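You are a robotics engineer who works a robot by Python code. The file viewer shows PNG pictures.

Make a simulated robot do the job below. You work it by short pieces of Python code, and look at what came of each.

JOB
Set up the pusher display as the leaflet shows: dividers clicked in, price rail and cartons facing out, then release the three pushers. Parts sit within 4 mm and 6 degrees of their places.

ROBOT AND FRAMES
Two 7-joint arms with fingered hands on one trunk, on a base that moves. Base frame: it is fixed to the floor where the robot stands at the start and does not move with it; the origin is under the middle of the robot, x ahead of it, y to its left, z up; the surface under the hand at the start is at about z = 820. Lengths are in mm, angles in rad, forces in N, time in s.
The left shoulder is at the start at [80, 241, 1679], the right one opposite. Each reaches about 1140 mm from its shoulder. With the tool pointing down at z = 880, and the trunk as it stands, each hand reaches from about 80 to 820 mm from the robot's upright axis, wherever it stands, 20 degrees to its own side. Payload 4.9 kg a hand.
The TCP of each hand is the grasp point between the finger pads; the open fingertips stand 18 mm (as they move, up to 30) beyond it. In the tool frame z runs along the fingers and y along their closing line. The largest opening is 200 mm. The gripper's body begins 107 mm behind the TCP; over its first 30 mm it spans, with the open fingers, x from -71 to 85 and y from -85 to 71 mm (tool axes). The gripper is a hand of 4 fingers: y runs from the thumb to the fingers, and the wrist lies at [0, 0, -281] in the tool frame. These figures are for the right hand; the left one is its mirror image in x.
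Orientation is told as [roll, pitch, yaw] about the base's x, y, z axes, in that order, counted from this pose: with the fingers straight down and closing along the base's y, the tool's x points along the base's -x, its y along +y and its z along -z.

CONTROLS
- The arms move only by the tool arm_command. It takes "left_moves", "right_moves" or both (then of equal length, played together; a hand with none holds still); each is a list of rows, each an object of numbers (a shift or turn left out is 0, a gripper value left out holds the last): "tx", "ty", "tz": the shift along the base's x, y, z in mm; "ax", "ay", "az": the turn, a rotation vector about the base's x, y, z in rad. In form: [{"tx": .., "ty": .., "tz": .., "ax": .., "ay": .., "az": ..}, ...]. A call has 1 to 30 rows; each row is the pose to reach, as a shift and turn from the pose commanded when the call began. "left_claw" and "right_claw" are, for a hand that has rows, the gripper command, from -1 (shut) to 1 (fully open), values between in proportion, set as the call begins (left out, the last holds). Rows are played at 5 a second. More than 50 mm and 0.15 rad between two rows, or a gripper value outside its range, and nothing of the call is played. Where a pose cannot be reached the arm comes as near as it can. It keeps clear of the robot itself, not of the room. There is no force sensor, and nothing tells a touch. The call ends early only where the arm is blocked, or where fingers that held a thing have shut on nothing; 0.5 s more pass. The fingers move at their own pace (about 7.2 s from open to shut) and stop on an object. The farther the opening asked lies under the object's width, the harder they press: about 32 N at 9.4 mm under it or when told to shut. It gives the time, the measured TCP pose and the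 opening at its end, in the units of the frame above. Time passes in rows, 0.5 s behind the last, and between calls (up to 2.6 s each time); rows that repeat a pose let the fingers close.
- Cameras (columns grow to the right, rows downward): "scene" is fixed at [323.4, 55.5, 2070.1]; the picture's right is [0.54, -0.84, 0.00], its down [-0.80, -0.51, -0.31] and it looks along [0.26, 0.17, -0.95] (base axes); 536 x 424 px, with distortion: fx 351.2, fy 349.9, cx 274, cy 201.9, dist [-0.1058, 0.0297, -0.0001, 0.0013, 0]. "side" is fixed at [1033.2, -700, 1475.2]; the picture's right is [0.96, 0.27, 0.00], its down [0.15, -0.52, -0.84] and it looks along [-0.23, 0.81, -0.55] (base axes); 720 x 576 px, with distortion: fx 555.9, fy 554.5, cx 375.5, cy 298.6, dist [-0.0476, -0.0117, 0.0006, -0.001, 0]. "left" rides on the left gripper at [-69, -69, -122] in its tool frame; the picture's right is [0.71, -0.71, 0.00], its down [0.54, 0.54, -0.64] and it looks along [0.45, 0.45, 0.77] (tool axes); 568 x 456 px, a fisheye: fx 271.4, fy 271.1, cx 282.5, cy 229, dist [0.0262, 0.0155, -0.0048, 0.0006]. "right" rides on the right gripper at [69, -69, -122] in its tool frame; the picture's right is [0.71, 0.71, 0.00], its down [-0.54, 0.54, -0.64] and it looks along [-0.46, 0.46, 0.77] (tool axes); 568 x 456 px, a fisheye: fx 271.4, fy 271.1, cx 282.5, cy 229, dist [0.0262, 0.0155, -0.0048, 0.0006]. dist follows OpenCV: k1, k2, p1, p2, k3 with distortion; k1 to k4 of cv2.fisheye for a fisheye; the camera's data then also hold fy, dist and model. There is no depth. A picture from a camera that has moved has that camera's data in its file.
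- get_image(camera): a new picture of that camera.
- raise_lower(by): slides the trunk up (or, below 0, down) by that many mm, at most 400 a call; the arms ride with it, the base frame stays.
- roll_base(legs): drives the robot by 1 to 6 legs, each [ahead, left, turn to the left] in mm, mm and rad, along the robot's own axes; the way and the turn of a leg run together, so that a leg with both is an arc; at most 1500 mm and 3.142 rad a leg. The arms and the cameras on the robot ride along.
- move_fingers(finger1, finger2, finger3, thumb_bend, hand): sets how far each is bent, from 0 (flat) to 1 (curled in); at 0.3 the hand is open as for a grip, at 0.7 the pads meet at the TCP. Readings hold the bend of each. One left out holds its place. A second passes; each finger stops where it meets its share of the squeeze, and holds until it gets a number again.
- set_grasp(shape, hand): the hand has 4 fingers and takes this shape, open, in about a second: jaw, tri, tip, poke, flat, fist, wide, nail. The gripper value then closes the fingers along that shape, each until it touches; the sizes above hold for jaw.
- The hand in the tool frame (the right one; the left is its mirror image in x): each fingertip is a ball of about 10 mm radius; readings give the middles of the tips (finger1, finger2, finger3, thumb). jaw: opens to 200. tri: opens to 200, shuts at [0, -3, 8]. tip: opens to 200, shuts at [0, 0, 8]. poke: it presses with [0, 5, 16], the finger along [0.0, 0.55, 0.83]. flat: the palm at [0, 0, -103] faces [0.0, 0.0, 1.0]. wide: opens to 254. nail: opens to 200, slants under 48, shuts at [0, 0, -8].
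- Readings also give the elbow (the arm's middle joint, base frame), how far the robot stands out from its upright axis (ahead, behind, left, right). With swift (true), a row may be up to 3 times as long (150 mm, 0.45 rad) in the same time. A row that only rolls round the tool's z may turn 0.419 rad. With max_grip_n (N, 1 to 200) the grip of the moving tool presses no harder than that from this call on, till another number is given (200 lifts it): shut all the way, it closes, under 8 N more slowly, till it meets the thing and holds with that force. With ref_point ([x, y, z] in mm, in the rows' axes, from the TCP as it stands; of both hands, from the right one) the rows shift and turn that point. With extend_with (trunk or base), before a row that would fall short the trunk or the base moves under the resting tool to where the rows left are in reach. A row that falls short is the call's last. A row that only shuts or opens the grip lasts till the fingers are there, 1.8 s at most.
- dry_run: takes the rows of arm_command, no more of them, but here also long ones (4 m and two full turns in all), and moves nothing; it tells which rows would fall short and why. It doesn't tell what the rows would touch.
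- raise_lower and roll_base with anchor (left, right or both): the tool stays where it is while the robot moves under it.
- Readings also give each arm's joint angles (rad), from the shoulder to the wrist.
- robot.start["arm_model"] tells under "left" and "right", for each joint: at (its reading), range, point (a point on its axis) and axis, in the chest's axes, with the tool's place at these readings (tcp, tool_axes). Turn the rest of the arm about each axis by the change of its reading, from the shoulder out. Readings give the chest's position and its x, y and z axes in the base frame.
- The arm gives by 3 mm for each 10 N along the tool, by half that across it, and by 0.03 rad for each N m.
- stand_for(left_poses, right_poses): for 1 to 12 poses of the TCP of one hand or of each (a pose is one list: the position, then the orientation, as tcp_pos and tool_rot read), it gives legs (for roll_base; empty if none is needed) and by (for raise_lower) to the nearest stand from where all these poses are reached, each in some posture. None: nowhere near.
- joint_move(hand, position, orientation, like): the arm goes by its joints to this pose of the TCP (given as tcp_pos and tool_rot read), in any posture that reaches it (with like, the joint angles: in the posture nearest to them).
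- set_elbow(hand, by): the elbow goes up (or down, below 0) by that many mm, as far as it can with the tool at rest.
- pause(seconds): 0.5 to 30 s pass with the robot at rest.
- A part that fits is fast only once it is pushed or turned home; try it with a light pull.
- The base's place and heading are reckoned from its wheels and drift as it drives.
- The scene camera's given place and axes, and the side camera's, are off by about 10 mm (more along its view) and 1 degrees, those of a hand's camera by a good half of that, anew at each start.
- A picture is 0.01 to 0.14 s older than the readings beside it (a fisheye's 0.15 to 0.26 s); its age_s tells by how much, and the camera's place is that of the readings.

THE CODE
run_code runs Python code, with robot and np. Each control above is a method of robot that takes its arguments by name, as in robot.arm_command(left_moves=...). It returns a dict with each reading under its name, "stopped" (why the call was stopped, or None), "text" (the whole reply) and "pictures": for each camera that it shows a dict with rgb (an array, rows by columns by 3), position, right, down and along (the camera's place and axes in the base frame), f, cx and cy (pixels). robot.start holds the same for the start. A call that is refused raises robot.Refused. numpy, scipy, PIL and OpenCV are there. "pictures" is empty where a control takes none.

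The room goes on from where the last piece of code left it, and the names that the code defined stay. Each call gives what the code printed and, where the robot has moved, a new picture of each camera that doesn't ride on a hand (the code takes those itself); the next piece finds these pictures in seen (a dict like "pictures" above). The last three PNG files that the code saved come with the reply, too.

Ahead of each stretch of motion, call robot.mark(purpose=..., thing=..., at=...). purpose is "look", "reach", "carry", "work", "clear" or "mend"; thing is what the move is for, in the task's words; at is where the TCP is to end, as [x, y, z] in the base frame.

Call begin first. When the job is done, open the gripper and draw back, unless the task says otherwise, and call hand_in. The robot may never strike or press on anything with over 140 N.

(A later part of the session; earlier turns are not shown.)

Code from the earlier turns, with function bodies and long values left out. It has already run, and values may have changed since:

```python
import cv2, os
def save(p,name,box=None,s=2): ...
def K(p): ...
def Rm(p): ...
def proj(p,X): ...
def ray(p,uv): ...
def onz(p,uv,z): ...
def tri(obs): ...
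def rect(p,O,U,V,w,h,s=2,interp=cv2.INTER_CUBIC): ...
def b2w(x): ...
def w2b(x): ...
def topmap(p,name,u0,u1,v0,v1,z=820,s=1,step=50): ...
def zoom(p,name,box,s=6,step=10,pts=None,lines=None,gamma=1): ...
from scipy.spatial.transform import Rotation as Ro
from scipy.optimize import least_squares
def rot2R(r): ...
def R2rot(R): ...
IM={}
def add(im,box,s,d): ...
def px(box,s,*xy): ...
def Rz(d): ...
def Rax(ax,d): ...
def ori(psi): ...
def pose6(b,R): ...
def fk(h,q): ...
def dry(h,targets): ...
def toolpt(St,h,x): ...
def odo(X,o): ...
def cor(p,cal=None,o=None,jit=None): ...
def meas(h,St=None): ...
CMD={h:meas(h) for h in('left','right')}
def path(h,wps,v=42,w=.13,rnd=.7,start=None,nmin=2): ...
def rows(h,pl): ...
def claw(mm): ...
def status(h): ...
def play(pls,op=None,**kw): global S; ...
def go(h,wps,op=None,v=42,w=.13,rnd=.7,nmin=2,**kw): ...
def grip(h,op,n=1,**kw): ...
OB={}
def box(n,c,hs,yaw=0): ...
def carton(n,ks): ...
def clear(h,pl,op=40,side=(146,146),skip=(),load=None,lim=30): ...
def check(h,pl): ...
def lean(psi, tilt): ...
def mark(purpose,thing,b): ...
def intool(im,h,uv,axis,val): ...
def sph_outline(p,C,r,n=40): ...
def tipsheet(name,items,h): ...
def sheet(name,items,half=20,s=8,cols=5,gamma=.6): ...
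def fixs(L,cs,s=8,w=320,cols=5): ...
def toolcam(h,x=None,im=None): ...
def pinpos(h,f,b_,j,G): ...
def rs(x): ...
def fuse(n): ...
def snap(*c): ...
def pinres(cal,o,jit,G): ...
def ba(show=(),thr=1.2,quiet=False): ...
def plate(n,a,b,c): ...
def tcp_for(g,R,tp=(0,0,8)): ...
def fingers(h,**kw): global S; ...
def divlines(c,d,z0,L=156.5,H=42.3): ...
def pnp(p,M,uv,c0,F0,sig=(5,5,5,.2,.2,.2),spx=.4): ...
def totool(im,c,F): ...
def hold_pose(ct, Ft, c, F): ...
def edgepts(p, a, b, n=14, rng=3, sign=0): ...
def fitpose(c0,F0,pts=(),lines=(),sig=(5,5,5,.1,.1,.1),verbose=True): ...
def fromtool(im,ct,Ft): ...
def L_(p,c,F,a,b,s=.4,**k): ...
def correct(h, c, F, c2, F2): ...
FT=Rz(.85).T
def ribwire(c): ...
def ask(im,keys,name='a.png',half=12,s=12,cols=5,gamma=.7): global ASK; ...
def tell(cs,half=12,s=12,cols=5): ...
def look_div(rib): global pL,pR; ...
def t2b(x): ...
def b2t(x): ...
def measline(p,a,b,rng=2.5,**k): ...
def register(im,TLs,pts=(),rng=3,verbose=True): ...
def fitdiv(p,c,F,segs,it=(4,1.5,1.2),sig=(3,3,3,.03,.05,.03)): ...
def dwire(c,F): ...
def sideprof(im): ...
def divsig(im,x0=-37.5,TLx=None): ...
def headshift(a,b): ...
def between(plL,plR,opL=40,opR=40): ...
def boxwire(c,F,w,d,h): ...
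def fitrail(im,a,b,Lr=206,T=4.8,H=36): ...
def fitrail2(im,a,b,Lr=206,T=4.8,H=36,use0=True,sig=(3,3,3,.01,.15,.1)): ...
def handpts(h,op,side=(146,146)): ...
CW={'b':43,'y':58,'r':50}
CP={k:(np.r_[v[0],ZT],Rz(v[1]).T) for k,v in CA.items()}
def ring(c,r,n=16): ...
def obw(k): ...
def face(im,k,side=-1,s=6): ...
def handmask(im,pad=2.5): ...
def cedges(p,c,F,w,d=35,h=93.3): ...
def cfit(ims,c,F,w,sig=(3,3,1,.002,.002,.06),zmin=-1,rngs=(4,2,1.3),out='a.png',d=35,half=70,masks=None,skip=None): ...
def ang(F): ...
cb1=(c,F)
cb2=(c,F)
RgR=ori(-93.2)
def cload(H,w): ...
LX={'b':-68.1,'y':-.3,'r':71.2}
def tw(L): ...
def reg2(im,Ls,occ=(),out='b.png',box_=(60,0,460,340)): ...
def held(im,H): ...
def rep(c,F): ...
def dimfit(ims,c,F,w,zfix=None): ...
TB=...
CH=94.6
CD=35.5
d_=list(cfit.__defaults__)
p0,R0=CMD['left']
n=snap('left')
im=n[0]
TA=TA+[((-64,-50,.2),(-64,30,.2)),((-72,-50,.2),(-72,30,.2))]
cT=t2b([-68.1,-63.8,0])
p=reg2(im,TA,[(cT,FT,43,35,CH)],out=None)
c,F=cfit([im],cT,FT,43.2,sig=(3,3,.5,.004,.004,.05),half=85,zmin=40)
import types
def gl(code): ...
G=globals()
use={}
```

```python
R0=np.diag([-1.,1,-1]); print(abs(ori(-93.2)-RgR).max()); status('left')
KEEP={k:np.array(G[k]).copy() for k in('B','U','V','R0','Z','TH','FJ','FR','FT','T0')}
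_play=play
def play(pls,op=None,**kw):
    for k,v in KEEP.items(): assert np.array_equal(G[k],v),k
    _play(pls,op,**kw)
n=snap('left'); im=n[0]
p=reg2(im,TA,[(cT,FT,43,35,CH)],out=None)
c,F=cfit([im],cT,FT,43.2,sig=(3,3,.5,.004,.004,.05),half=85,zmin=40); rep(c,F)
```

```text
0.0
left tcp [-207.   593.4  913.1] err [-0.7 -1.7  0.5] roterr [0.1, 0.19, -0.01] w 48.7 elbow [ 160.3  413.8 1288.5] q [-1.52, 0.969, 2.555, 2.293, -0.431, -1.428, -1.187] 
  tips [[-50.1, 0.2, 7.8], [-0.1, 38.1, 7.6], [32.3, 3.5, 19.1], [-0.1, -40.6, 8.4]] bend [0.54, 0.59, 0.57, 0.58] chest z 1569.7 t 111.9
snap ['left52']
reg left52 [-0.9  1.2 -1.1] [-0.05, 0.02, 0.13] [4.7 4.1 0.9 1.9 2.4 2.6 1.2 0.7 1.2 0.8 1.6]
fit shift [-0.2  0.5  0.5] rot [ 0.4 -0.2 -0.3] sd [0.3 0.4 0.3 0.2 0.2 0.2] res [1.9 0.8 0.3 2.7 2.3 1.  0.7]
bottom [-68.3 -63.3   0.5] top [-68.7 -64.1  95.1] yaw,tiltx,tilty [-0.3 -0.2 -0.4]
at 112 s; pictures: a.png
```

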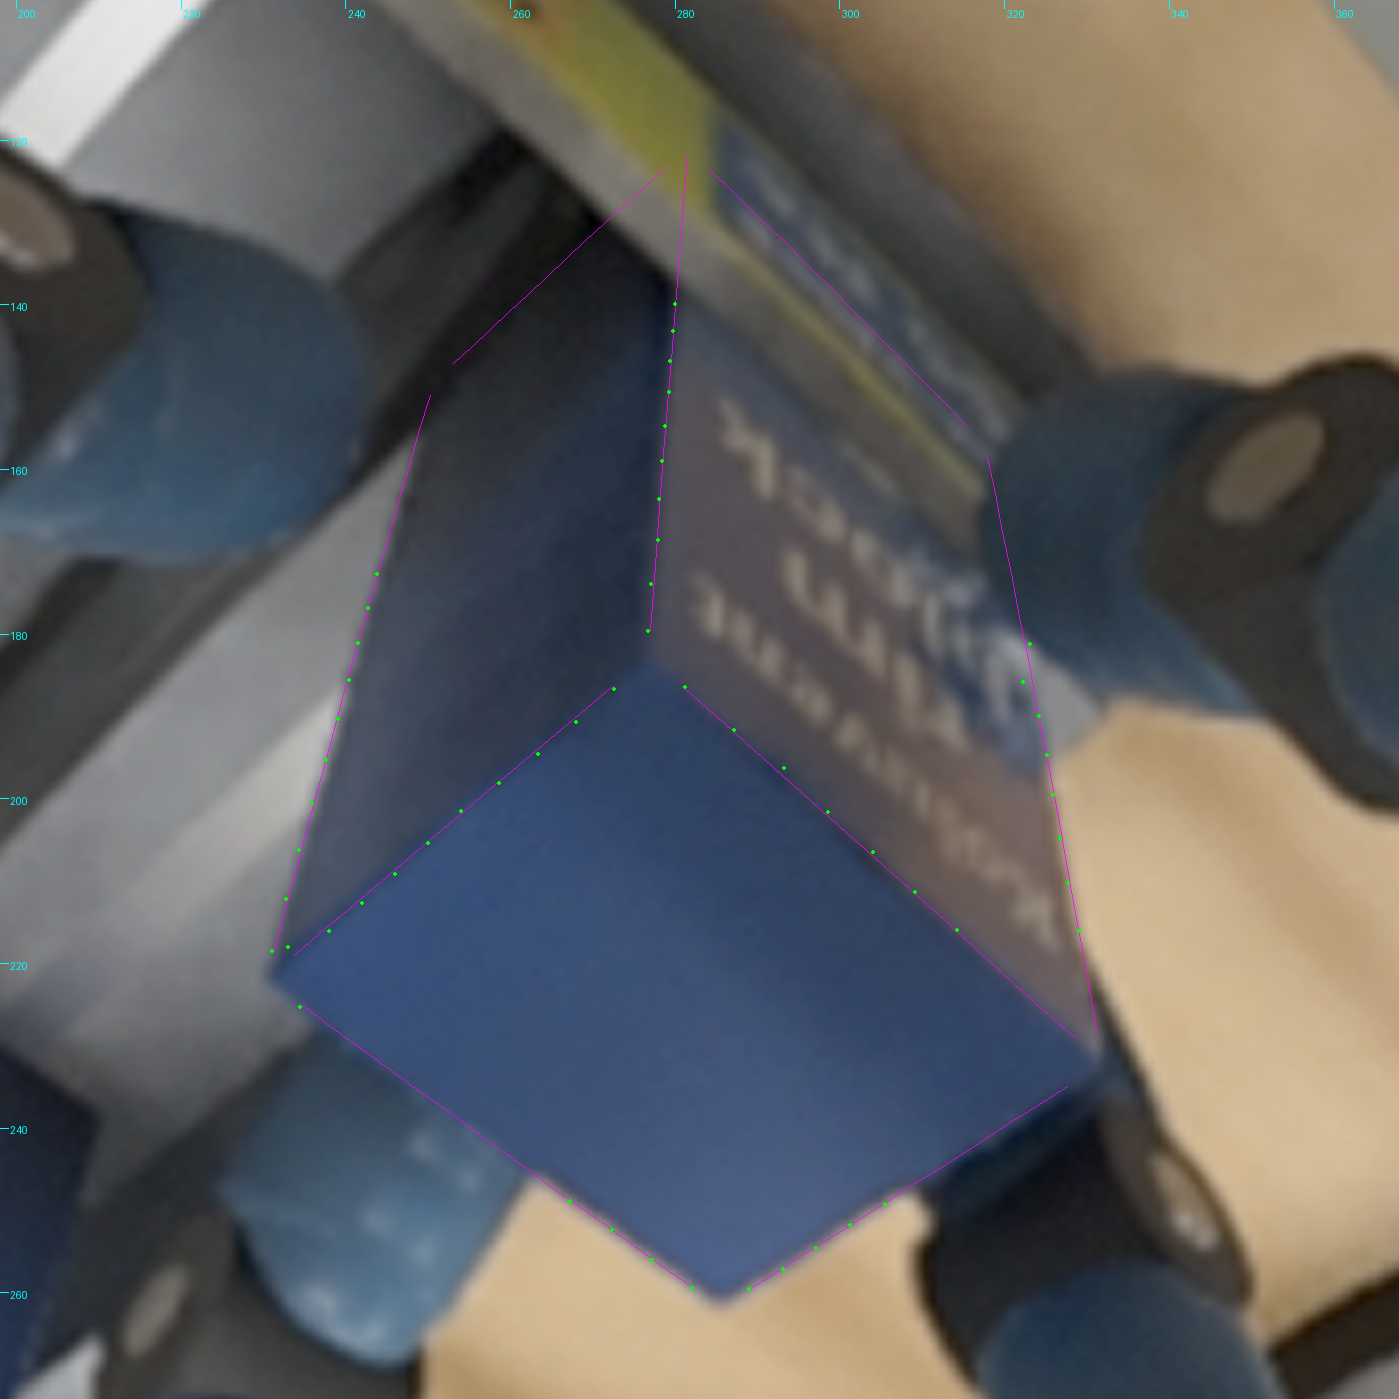

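```python
PL={'b1':(c,F)}
def setob(k,c,F): OB[k]=(c+F[2]*CH/2,F,np.array([CW[k[0]]/2,CD/2,CH/2]))
setob('b1',c,F)
cR_,FR_=cfit(['right48'],cb2[0]+[0,0,-1],cb2[1],43.2,sig=(3,3,1.5,.05,.05,.06),out=None); HR=totool('right48',cR_,FR_); print(cR_)
pL0=CMD['left'][0]; pR0=CMD['right'][0]
Ry1=ori(-71.1)
plL=path('left',[(pL0+[-2,0,45],None),(pL0+[-30,5,80],None),([-540,680,995],Ry1),([-591.5,694,975],Ry1),([-591.5,694,950],Ry1)],v=34)
ph,Rh=hold_pose(*HR,t2b([LX['b'],-22,62]),FT); print(ph)
plR=path('right',[(pR0+[0,0,50],None),([575,745,1025],None),([540,835,1035],ori(-90)),([0,850,1035],None),([-120,825,1035],ori(-75)),([-190,700,1035],ori(-20)),(ph+[0,8,55],Rh),(ph,Rh)],v=46)
clear('left',plL,op=60,side=(50,33)); check('left',plL)
clear('right',plR,op=43,side=(110,50),skip=('b2',),load=cload(HR,43)); check('right',plR)
clear('left',[(np.array([-593.2,692.6,z]),Ry1) for z in (950,930,907)],op=60,side=(146,56))
```

```text
fit shift [-1.6  0.3  0. ] rot [ 0.2 -1.1 -0. ] sd [0.2 0.2 0.3 0.1 0.1 0.2] res [2.3 0.7 0.5 0.2 0.5 0.8 1.1 2.4 0.5]
[584.  718.6 818.1]
[-203.4  638.5  978.4]
clear 16 {'b1': (4, 'f3tip', 0), 'funnel': (13, 'f2a', 15), 'y1': (16, 'f3tip', 15), 'bottle': (27, 'f3a', 15)}
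every row is in reach
clear 33 {'bench': (19, 'load', 0), 'b1': (6, 'load', 32), 'wallL': (30, 'load', 32), 'div1': (17, 'load', 32)}
right hand would fall short: row 2, 15, 16, 17 (row 2: joint 1, 6 at its end (1 is at the shoulder); short by 7.0 mm and 0.0 rad; the last pose is in reach with the trunk moved by -300.0 mm; with extend_with the robot looks for a place from which the rows are in reach)
clear 3 {'funnel': (11, 'f2a', 2), 'bottle': (17, 'f3a', 0), 'y1': (12, 'thtip', 2)}
at 112 s; pictures: scene, side
```

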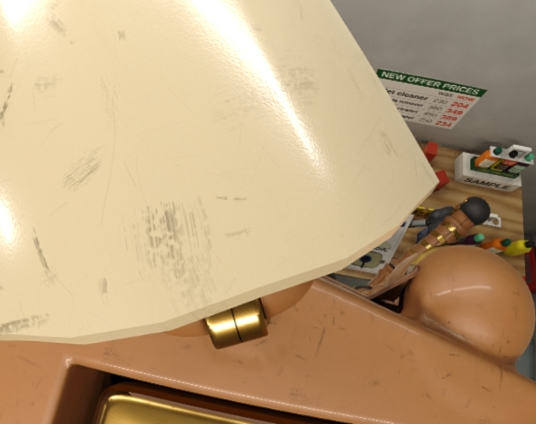

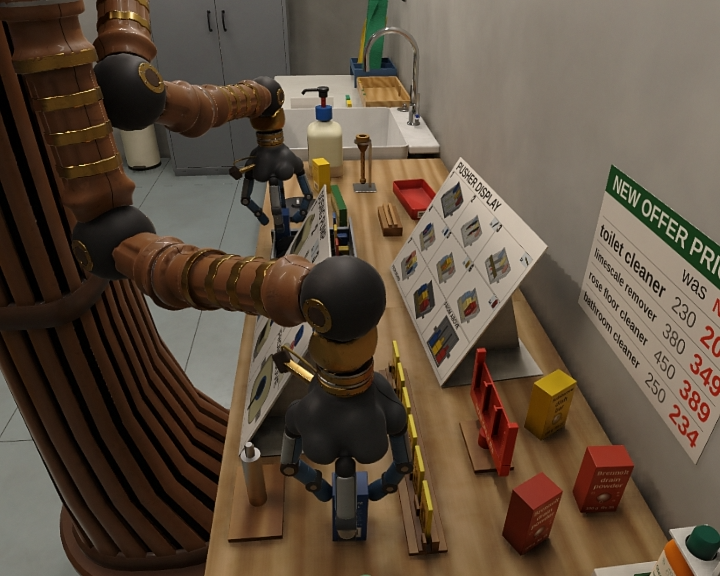

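```python
plR=path('right',[(pR0+[0,0,45],None),([575,745,1003],None),([540,835,1012],ori(-90)),([60,855,1015],None),([-120,825,1030],ori(-75)),([-190,700,1035],ori(-20)),(ph+[0,8,55],Rh),(ph,Rh)],v=46)
clear('right',plR,op=43,side=(110,50),skip=('b2',),load=cload(HR,43)); check('right',plR)
print(np.array([p_ for p_,_ in plR]))
```

```text
clear 32 {'bench': (19, 'load', 0), 'tiles': (22, 'load', 3), 'b1': (6, 'load', 31), 'wallL': (30, 'load', 31), 'div1': (17, 'load', 31)}
right hand would fall short: row 14, 15, 16 (row 14: the arm would meet the other arm; short by 35.0 mm and 0.227 rad; the last pose is in reach with the trunk moved by -300.0 mm; with extend_with the robot looks for a place from which the rows are in reach)
[[ 583.7  719.2  925.1]
 [ 580.8  727.6  961.3]
 [ 572.4  750.8  992.7]
 [ 558.1  786.6 1006.2]
 [ 536.1  820.1 1010.5]
 [ 500.2  835.  1012.1]
 [ 455.9  838.5 1012.5]
 [ 410.6  840.4 1012.8]
 [ 365.3  842.3 1013.1]
 [ 319.9  844.2 1013.4]
 [ 274.6  846.1 1013.7]
 [ 229.2  847.9 1013.9]
 [ 183.9  849.8 1014.2]
 [ 138.6  851.7 1014.5]
 [  93.3  853.1 1015. ]
 [  48.2  851.4 1016.6]
 [   3.5  845.5 1019.7]
 [ -41.1  838.1 1023.4]
 [ -84.   830.2 1027. ]
 [-115.8  819.4 1029.6]
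 [-131.1  804.3 1030.8]
 [-140.9  787.7 1031.5]
 [-150.2  771.  1032.2]
 [-159.6  754.3 1032.8]
 [-168.9  737.6 1033.5]
 [-178.2  720.9 1034.2]
 [-186.9  703.8 1034.6]
 [-193.4  685.6 1034.5]
 [-198.3  666.8 1033.1]
 [-201.9  650.7 1022. ]
 [-203.2  641.7  995. ]
 [-203.4  638.5  978.4]]
at 112 s; pictures: scene, side
```

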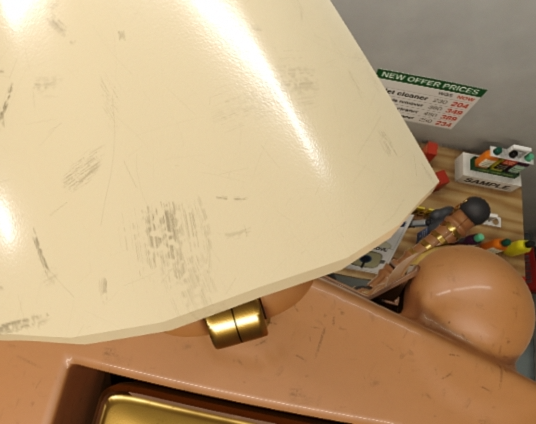

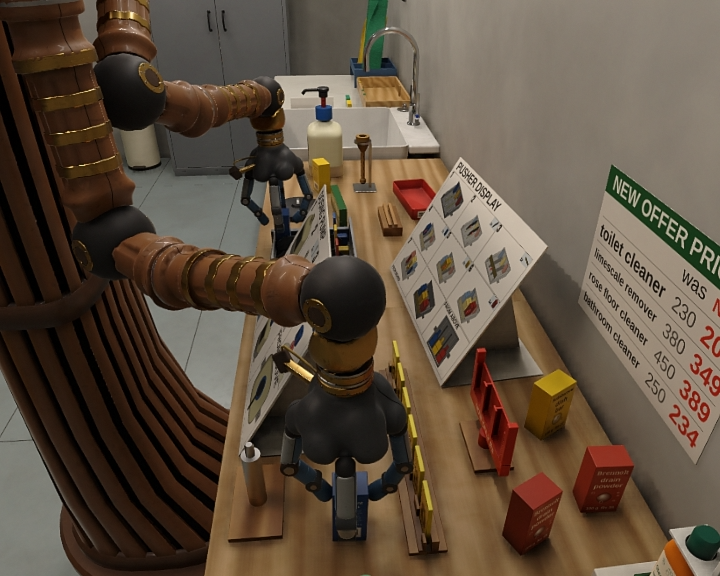

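```python
def check2(pls):
    n=max(len(x) for x in pls.values()); st=int(np.ceil(n/30))
    a={h+'_moves':rows(h,(list(x)+[x[-1]]*(n-len(x)))[::-1][::st][::-1]) for h,x in pls.items()}
    print(n,robot.dry_run(**a)['text'][:700])
    for h,x in pls.items():
        y=[CMD[h]]+list(x); print(h,'max step',max(np.linalg.norm(q[0]-r[0]) for q,r in zip(y,y[1:])).round(1),max(Ro.from_matrix(q[1]@r[1].T).magnitude() for q,r in zip(y,y[1:])).__round__(3))
plR=path('right',[(pR0+[0,0,45],None),([572,750,1003],ori(-90)),([530,835,1012],ori(-85)),([60,855,1015],ori(-75)),([-120,830,1030],ori(-55)),([-190,700,1035],ori(-15)),(ph+[0,8,55],Rh),(ph,Rh)],v=47,w=.14)
clear('right',plR,op=43,side=(110,50),skip=('b2',),load=cload(HR,43))
check2({'left':plL,'right':plR})
```

```text
clear 28 {'bench': (20, 'load', 0), 'tiles': (23, 'load', 3), 'b1': (6, 'load', 27), 'wallL': (30, 'load', 27), 'div1': (17, 'load', 27)}
28 right hand would fall short: row 22, 23, 24, 25, 26, 27, 28 (row 22: the arm would meet the other arm; short by 5.0 mm and 0.017 rad; the last pose is in reach with the trunk moved by -300.0 mm; with extend_with the robot looks for a place from which the rows are in reach)
left fingertips at the last pose, as now bent (base frame): [[455.0, 770.0, 943.0], [451.0, 832.0, 943.0], [405.0, 834.0, 932.0], [392.0, 781.0, 943.0]]
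right fingertips at the last pose, as now bent (base frame): [[415.0, 385.0, 970.0], [504.0, 456.0, 969.0], [563.0, 445.0, 970.0], [527.0, 401.0, 969.0]]
left max step 33.4 0.033
right max step 46.6 0.139
at 112 s; pictures: scene, side
```

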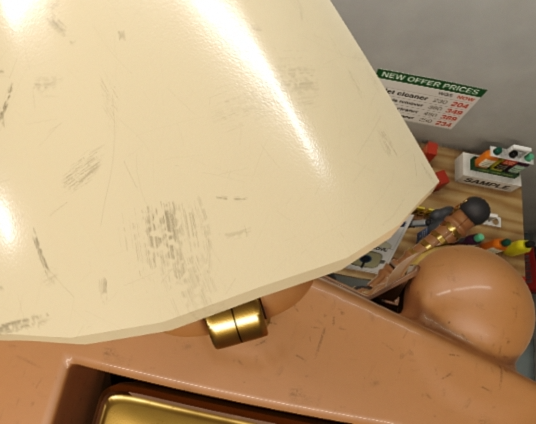

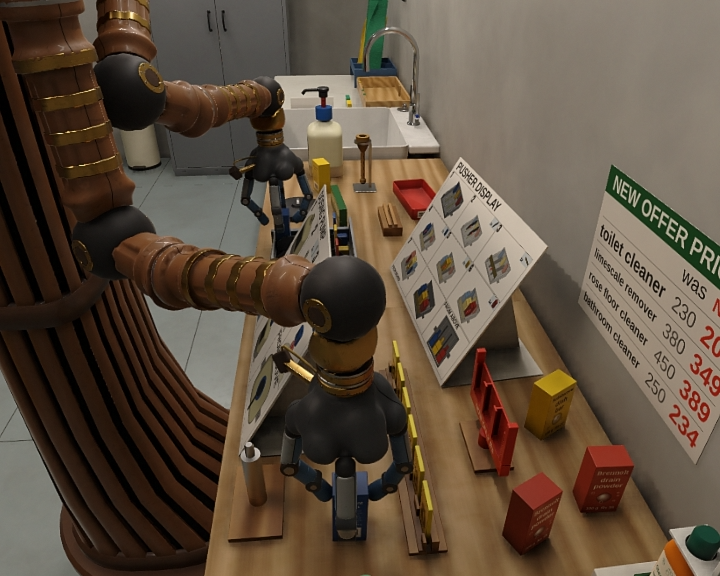

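```python
mark('reach','yellow carton',[-593.2,692.6,908])
play({'left':plL})
check2({'right':plR})
n=snap('left'); im=n[0]
zoom(cor(im),'a.png',(0,0,568,456),2.3,50,lines=boxwire(*CP['y1'],58,CD,CH)+ring([-606,820,982],27)+obw('bottle'))
```

```text
left tcp [-593.6  692.1  951.2] err [-2.1 -1.9  1.2] roterr [0.2, -0.05, 0.08] w 48.8 elbow [-194.9  590.7 1176. ] q [-0.187, 0.487, 1.445, 1.756, -0.492, -1.794, -1.042] 
  tips [[-50.1, 0.2, 7.8], [0.2, 39.8, 8.4], [32.3, 3.5, 19.1], [-0.1, -40.6, 8.4]] bend [0.54, 0.58, 0.57, 0.58] chest z 1569.5 t 116.0
28 right hand would fall short: row 22, 23, 24, 25, 26, 27, 28 (row 22: the arm would meet the other arm; short by 5.0 mm and 0.017 rad; the last pose is in reach with the trunk moved by 200.0 mm; with extend_with the robot looks for a place from which the rows are in reach)
right fingertips at the last pose, as now bent (base frame): [[415.0, 385.0, 970.0], [504.0, 456.0, 969.0], [563.0, 445.0, 970.0], [527.0, 401.0, 969.0]]
right max step 46.6 0.139
snap ['left53']
at 116 s; pictures: scene, side, a.png
```

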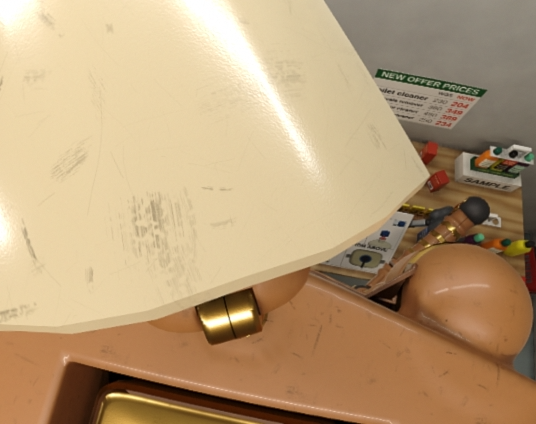

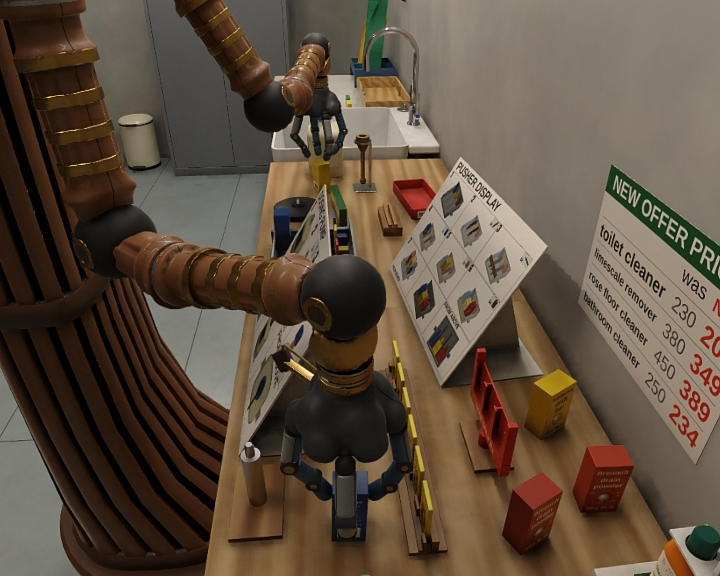

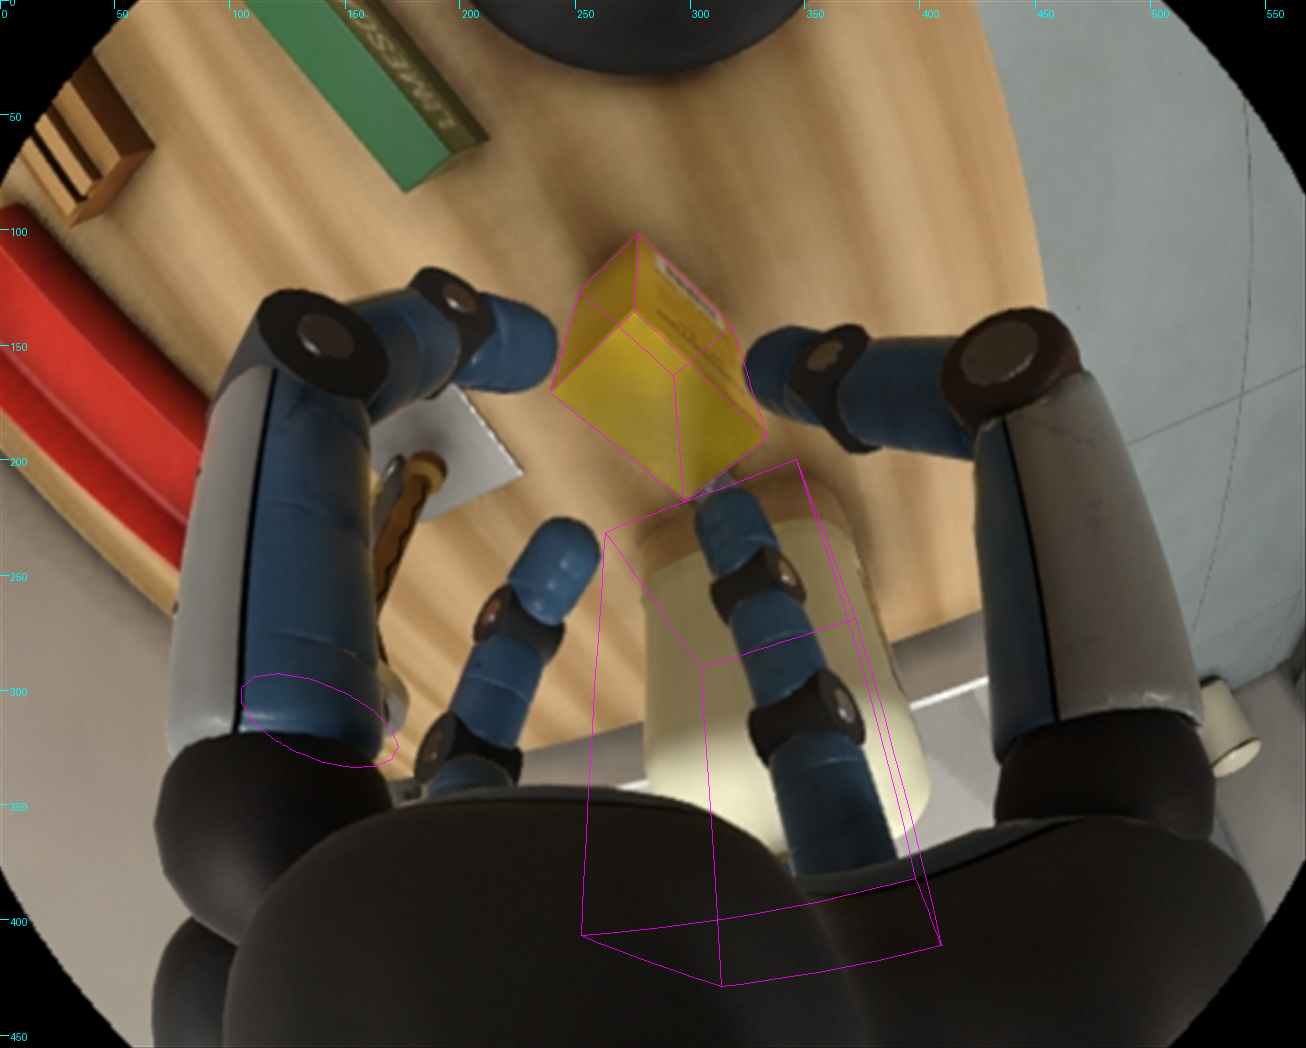

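```python
S=robot.set_elbow(hand='left',by=-55); print(S['stopped'],S['text'][:200]); status('left')
check2({'right':plR})
n=snap('left'); im=n[0]
cy1=cfit(['left53',im],*CP['y1'],58,half=60); print(cy1[0],ang(cy1[1])); dimfit(['left53',im],*cy1,58,817.8); print(w2b(IM[im]['tcp'])-CMD['left'][0])
```

```text
None clock: 117.9
left_tcp_pos: [423.3, 809.4, 950.7]
left_tool_rot: [0.001, -0.002, -0.858]
left_gripper_width: 48.8
left_shape: fingers
left_bend: [0.54, 0.58, 0.57, 0.58]
left_fingertips: [[-50.1, 0.2, 
left tcp [-594.3  693.6  950.7] err [-2.8 -0.4  0.7] roterr [0.09, -0.09, 0.14] w 48.8 elbow [-253.3  477.5 1135.1] q [0.295, 0.195, 0.682, 1.756, -0.127, -1.904, -0.689] 
  tips [[-50.1, 0.2, 7.8], [0.2, 39.8, 8.4], [32.3, 3.5, 19.1], [-0.1, -40.6, 8.4]] bend [0.54, 0.58, 0.57, 0.58] chest z 1569.4 t 117.9
28 every row is in reach
right fingertips at the last pose, as now bent (base frame): [[415.0, 385.0, 970.0], [505.0, 456.0, 969.0], [563.0, 445.0, 970.0], [527.0, 401.0, 970.0]]
right max step 46.6 0.139
snap ['left54']
fit shift [-0.3  0.6 -0.4] rot [-0.1  0.2  0.3] sd [0.1 0.1 0.3 0.1 0.1 0.2] res [3.5 1.6 3.6 2.8 2.3 1.7 2.7 2.9 2.6 1.4 2.3 3.9 1.5 4.3 1.7 2.6 4.6 2.4]
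[-592.7  692.1  817.1] [-160.8   -0.2   -0.1]
c [-592.4  692.   817.8] dims [57.6 35.3 94.5] sd [0.7 0.5 0.5 0.2 0.3 0.2 0.6]
[-2.  -0.9  0.7]
at 118 s; pictures: scene, side, a.png
```

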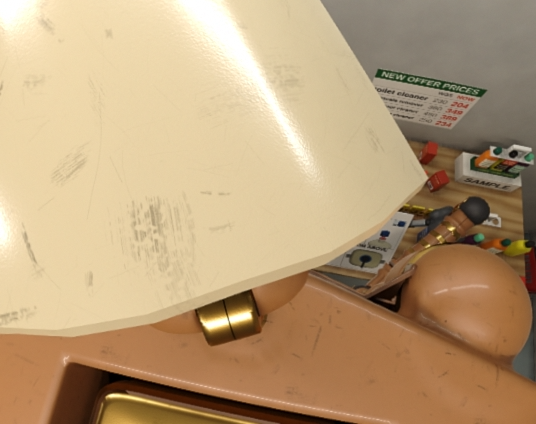

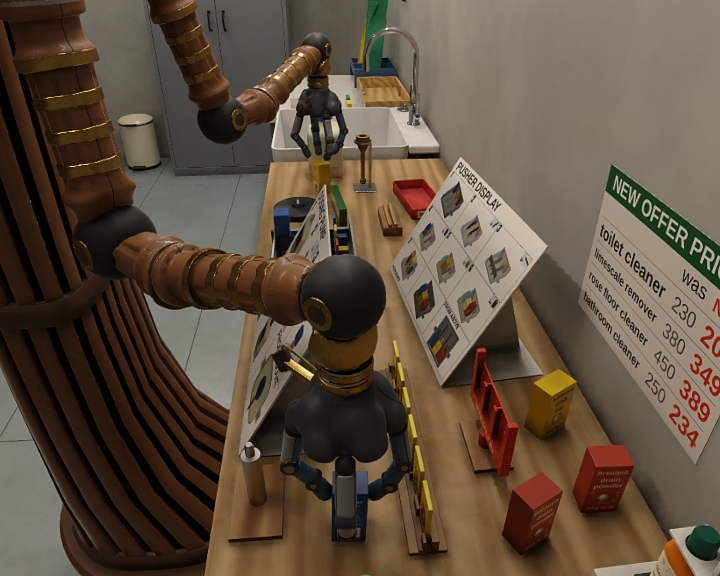

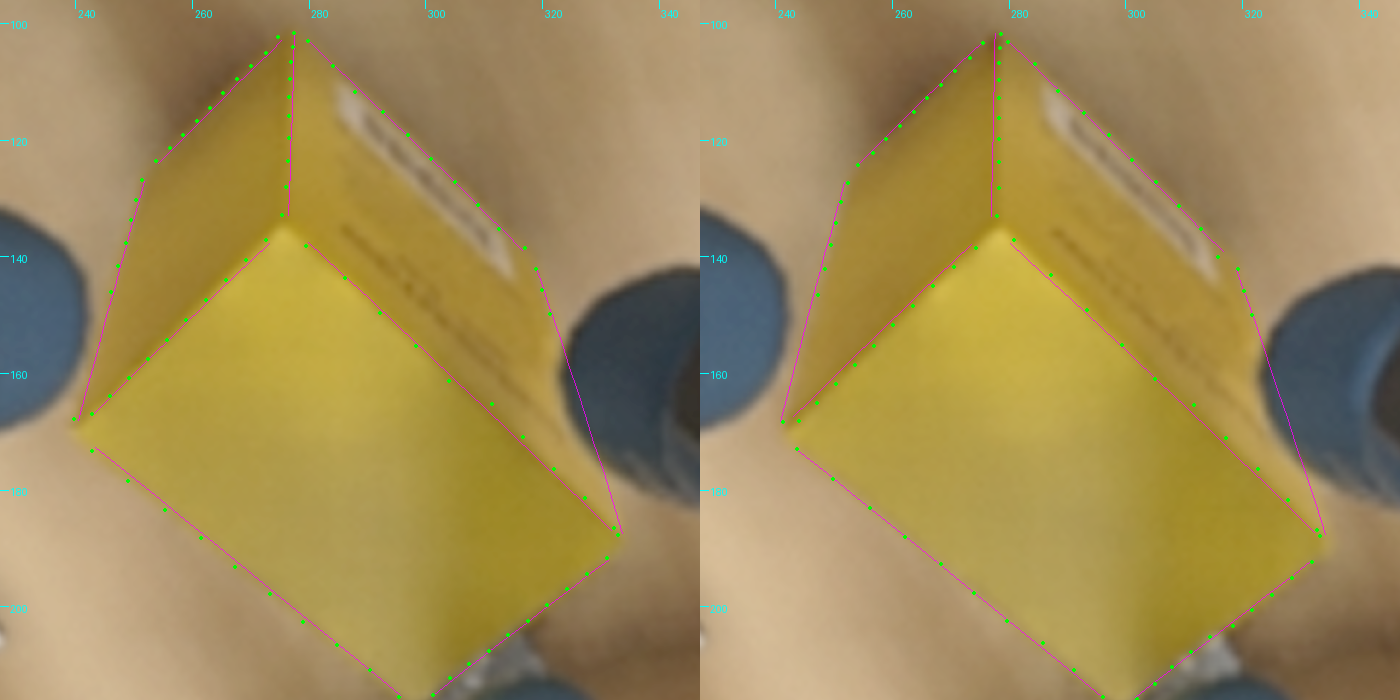

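```python
fingers('left',finger1=.05,finger3=.53)
Ry1=ori(-70.8); gL=np.array([-592.4,692,907])+[2,.9,-.5]+np.array([0,1,0])@cy1[1]
plL=path('left',[(gL+[0,0,36],Ry1),(gL,Ry1)],v=14,nmin=12)
mark('carry','blue carton',ph+[0,-5,-62])
play({'left':plL,'right':plR})
n=snap('left','right','side'); im=n[1]
zoom(cor(n[0]),'c.png',(130,60,450,340),3.3,50,lines=boxwire(*cy1,58,CD,CH))
zoom(cor(im),'b.png',(90,0,490,340),3.3,20,lines=tw(TA)+boxwire(*fromtool(im,*HR),43.2,CD,CH)+boxwire(*PL['b1'],43.2,CD,CH),gamma=.7)
```

```text
left tcp [-594.2  694.   950.7] err [-2.7 -0.   0.7] roterr [0.04, 0.07, 0.14] w 78.2 elbow [-253.3  477.5 1135.1] q [0.293, 0.195, 0.686, 1.756, -0.126, -1.902, -0.691] 
  tips [[-83.2, 0.1, 9.8], [0.2, 39.8, 8.4], [45.5, 0.8, 19.3], [0.0, -39.7, 8.8]] bend [0.4, 0.58, 0.53, 0.58] chest z 1569.5 t 119.2
left tcp [-592.1  689.1  907.3] err [-2.1 -2.9  0.8] roterr [0.07, -0.04, -0.16] w 131.4 elbow [-244.6  459.5 1135.3] q [0.283, 0.161, 0.688, 1.686, -0.099, -1.806, -0.67] 
  tips [[-139.2, 0.4, -9.8], [0.2, 39.8, 8.4], [52.1, -1.1, 8.4], [0.0, -39.7, 8.8]] bend [0.07, 0.58, 0.53, 0.58] chest z 1568.1 t 127.5
right tcp [-203.1  638.9  976.8] err [ 0.3  0.4 -1.6] roterr [0.03, -0.18, 0.08] w 98.5 elbow [ 216.2  654.2 1222. ] q [-0.105, 0.674, -1.457, 1.693, 0.675, -1.719, 0.094] 
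  tips [[110.3, -0.1, 7.7], [0.4, 31.7, 9.6], [-49.3, 0.0, 7.4], [-0.3, -26.6, 7.0]] bend [0.3, 0.61, 0.54, 0.62] chest z 1568.1 t 127.5
snap ['left55', 'right55', 'side55']
at 127 s; pictures: scene, side, c.png, b.png
```

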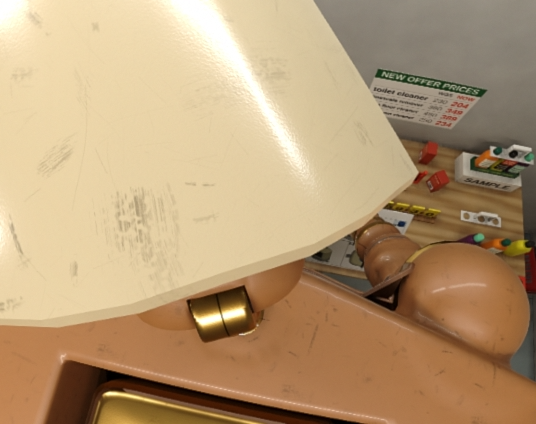

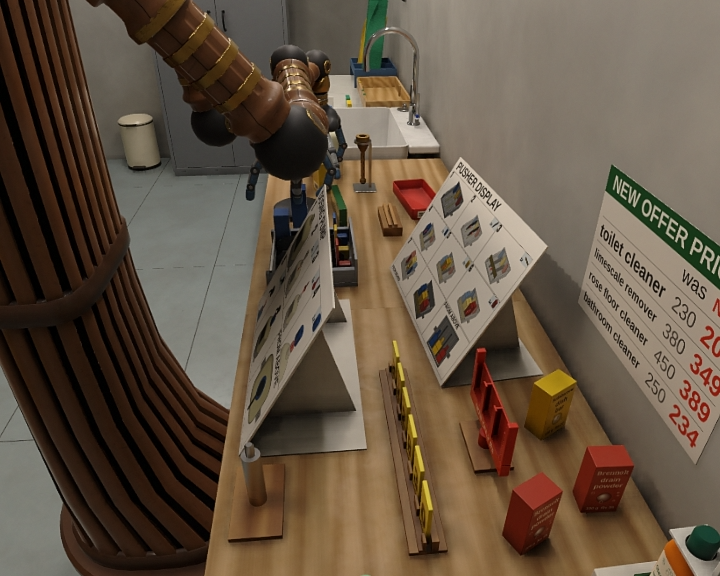

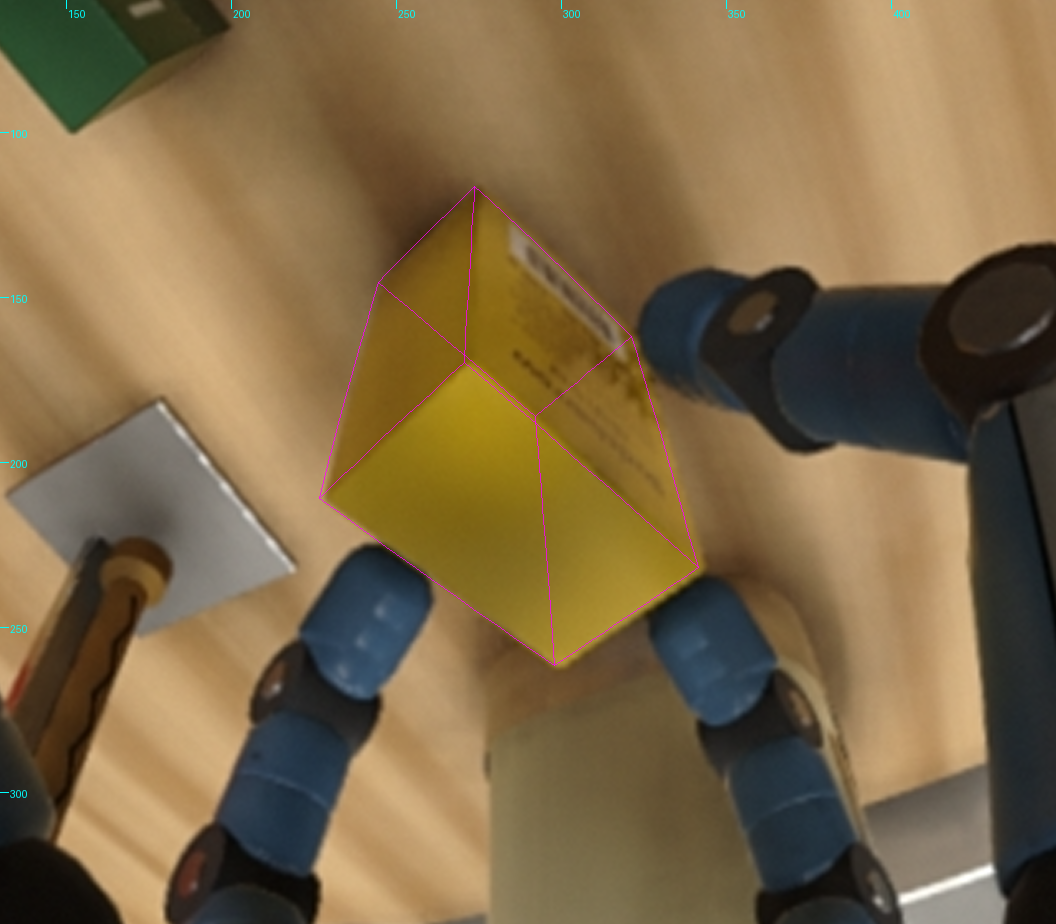

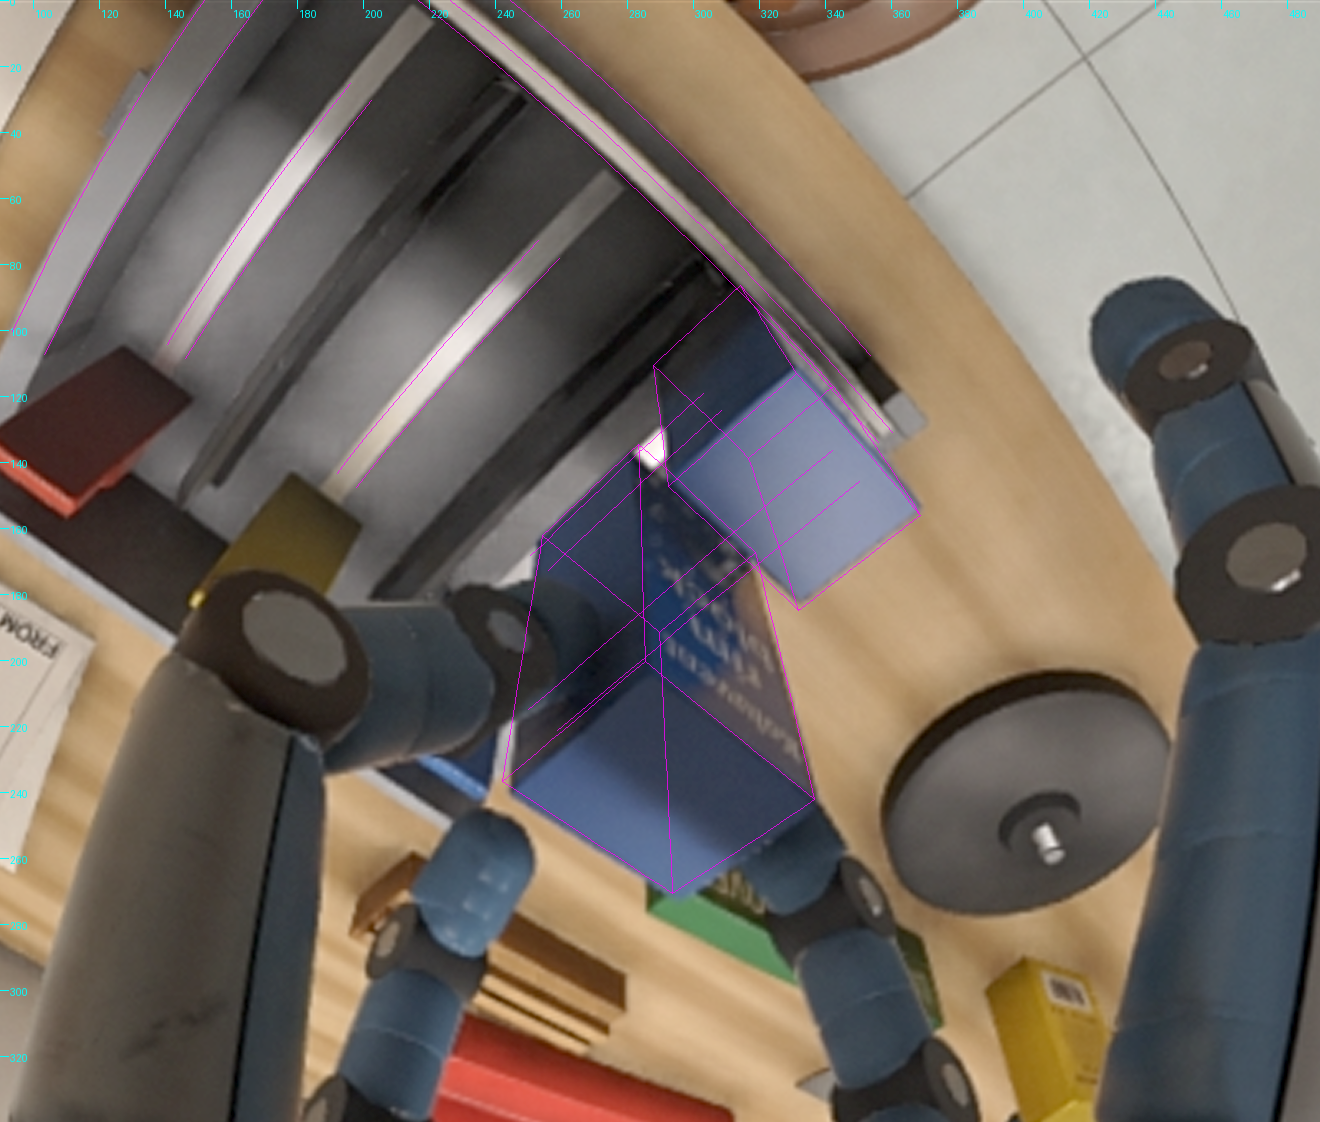

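```python
def boxmask(im,L,pad=2):
    M=handmask(im); p=cor(im)
    for c,F,w,d,h in L:
        P_=np.concatenate([np.linspace(a,b,5) for a,b in boxwire(c,F,w+pad,d+pad,h+pad/2)]); cv2.fillConvexPoly(M,cv2.convexHull(proj(p,P_).astype(np.int32)),1)
    return M
TA=[t for t in TA if t[0][1]!=-96]
p=reg2(im,TA,[(*fromtool(im,*HR),43,CD,CH),(*PL['b1'],43,CD,CH)],box_=(90,0,490,340))
c,F=cfit([im],*held(im,HR),43.2,sig=(1.5,1.5,1,.02,.02,.02),half=85,masks={im:boxmask(im,[(*PL['b1'],43,CD,CH)])}); rep(c,F)
c_,F_=cfit([im],*PL['b1'],43.2,sig=(2,2,.5,.003,.003,.02),half=60,zmin=45,out='c.png'); rep(c_,F_)
```

```text
reg right55 [-1.   1.4  0.4] [-0.1, 0.0, 0.02] [0.7 0.9 0.6 1.6 2.4 1.  1.9 3.2]
fit shift [1.  1.7 2. ] rot [ 1.5 -1.3  0.4] sd [0.2 0.3 0.3 0.2 0.1 0.2] res [0.9 0.7 0.9 0.8 0.7 1.3 3.2 1.3]
bottom [-67.6 -18.4  61.8] top [-69.8 -20.9 156.4] yaw,tiltx,tilty [ 0.4 -1.4 -1.5]
fit shift [-0.7  1.3 -0.2] rot [ 0.2  0.1 -1.2] sd [0.3 0.3 0.4 0.2 0.2 0.3] res [3.7 3.3 1.8 2.2 4.6 0.9 1.6]
bottom [-69.  -62.1   0.2] top [-69.2 -63.2  94.8] yaw,tiltx,tilty [-1.4 -0.1 -0.7]
at 127 s; pictures: b.png, a.png, c.png
```

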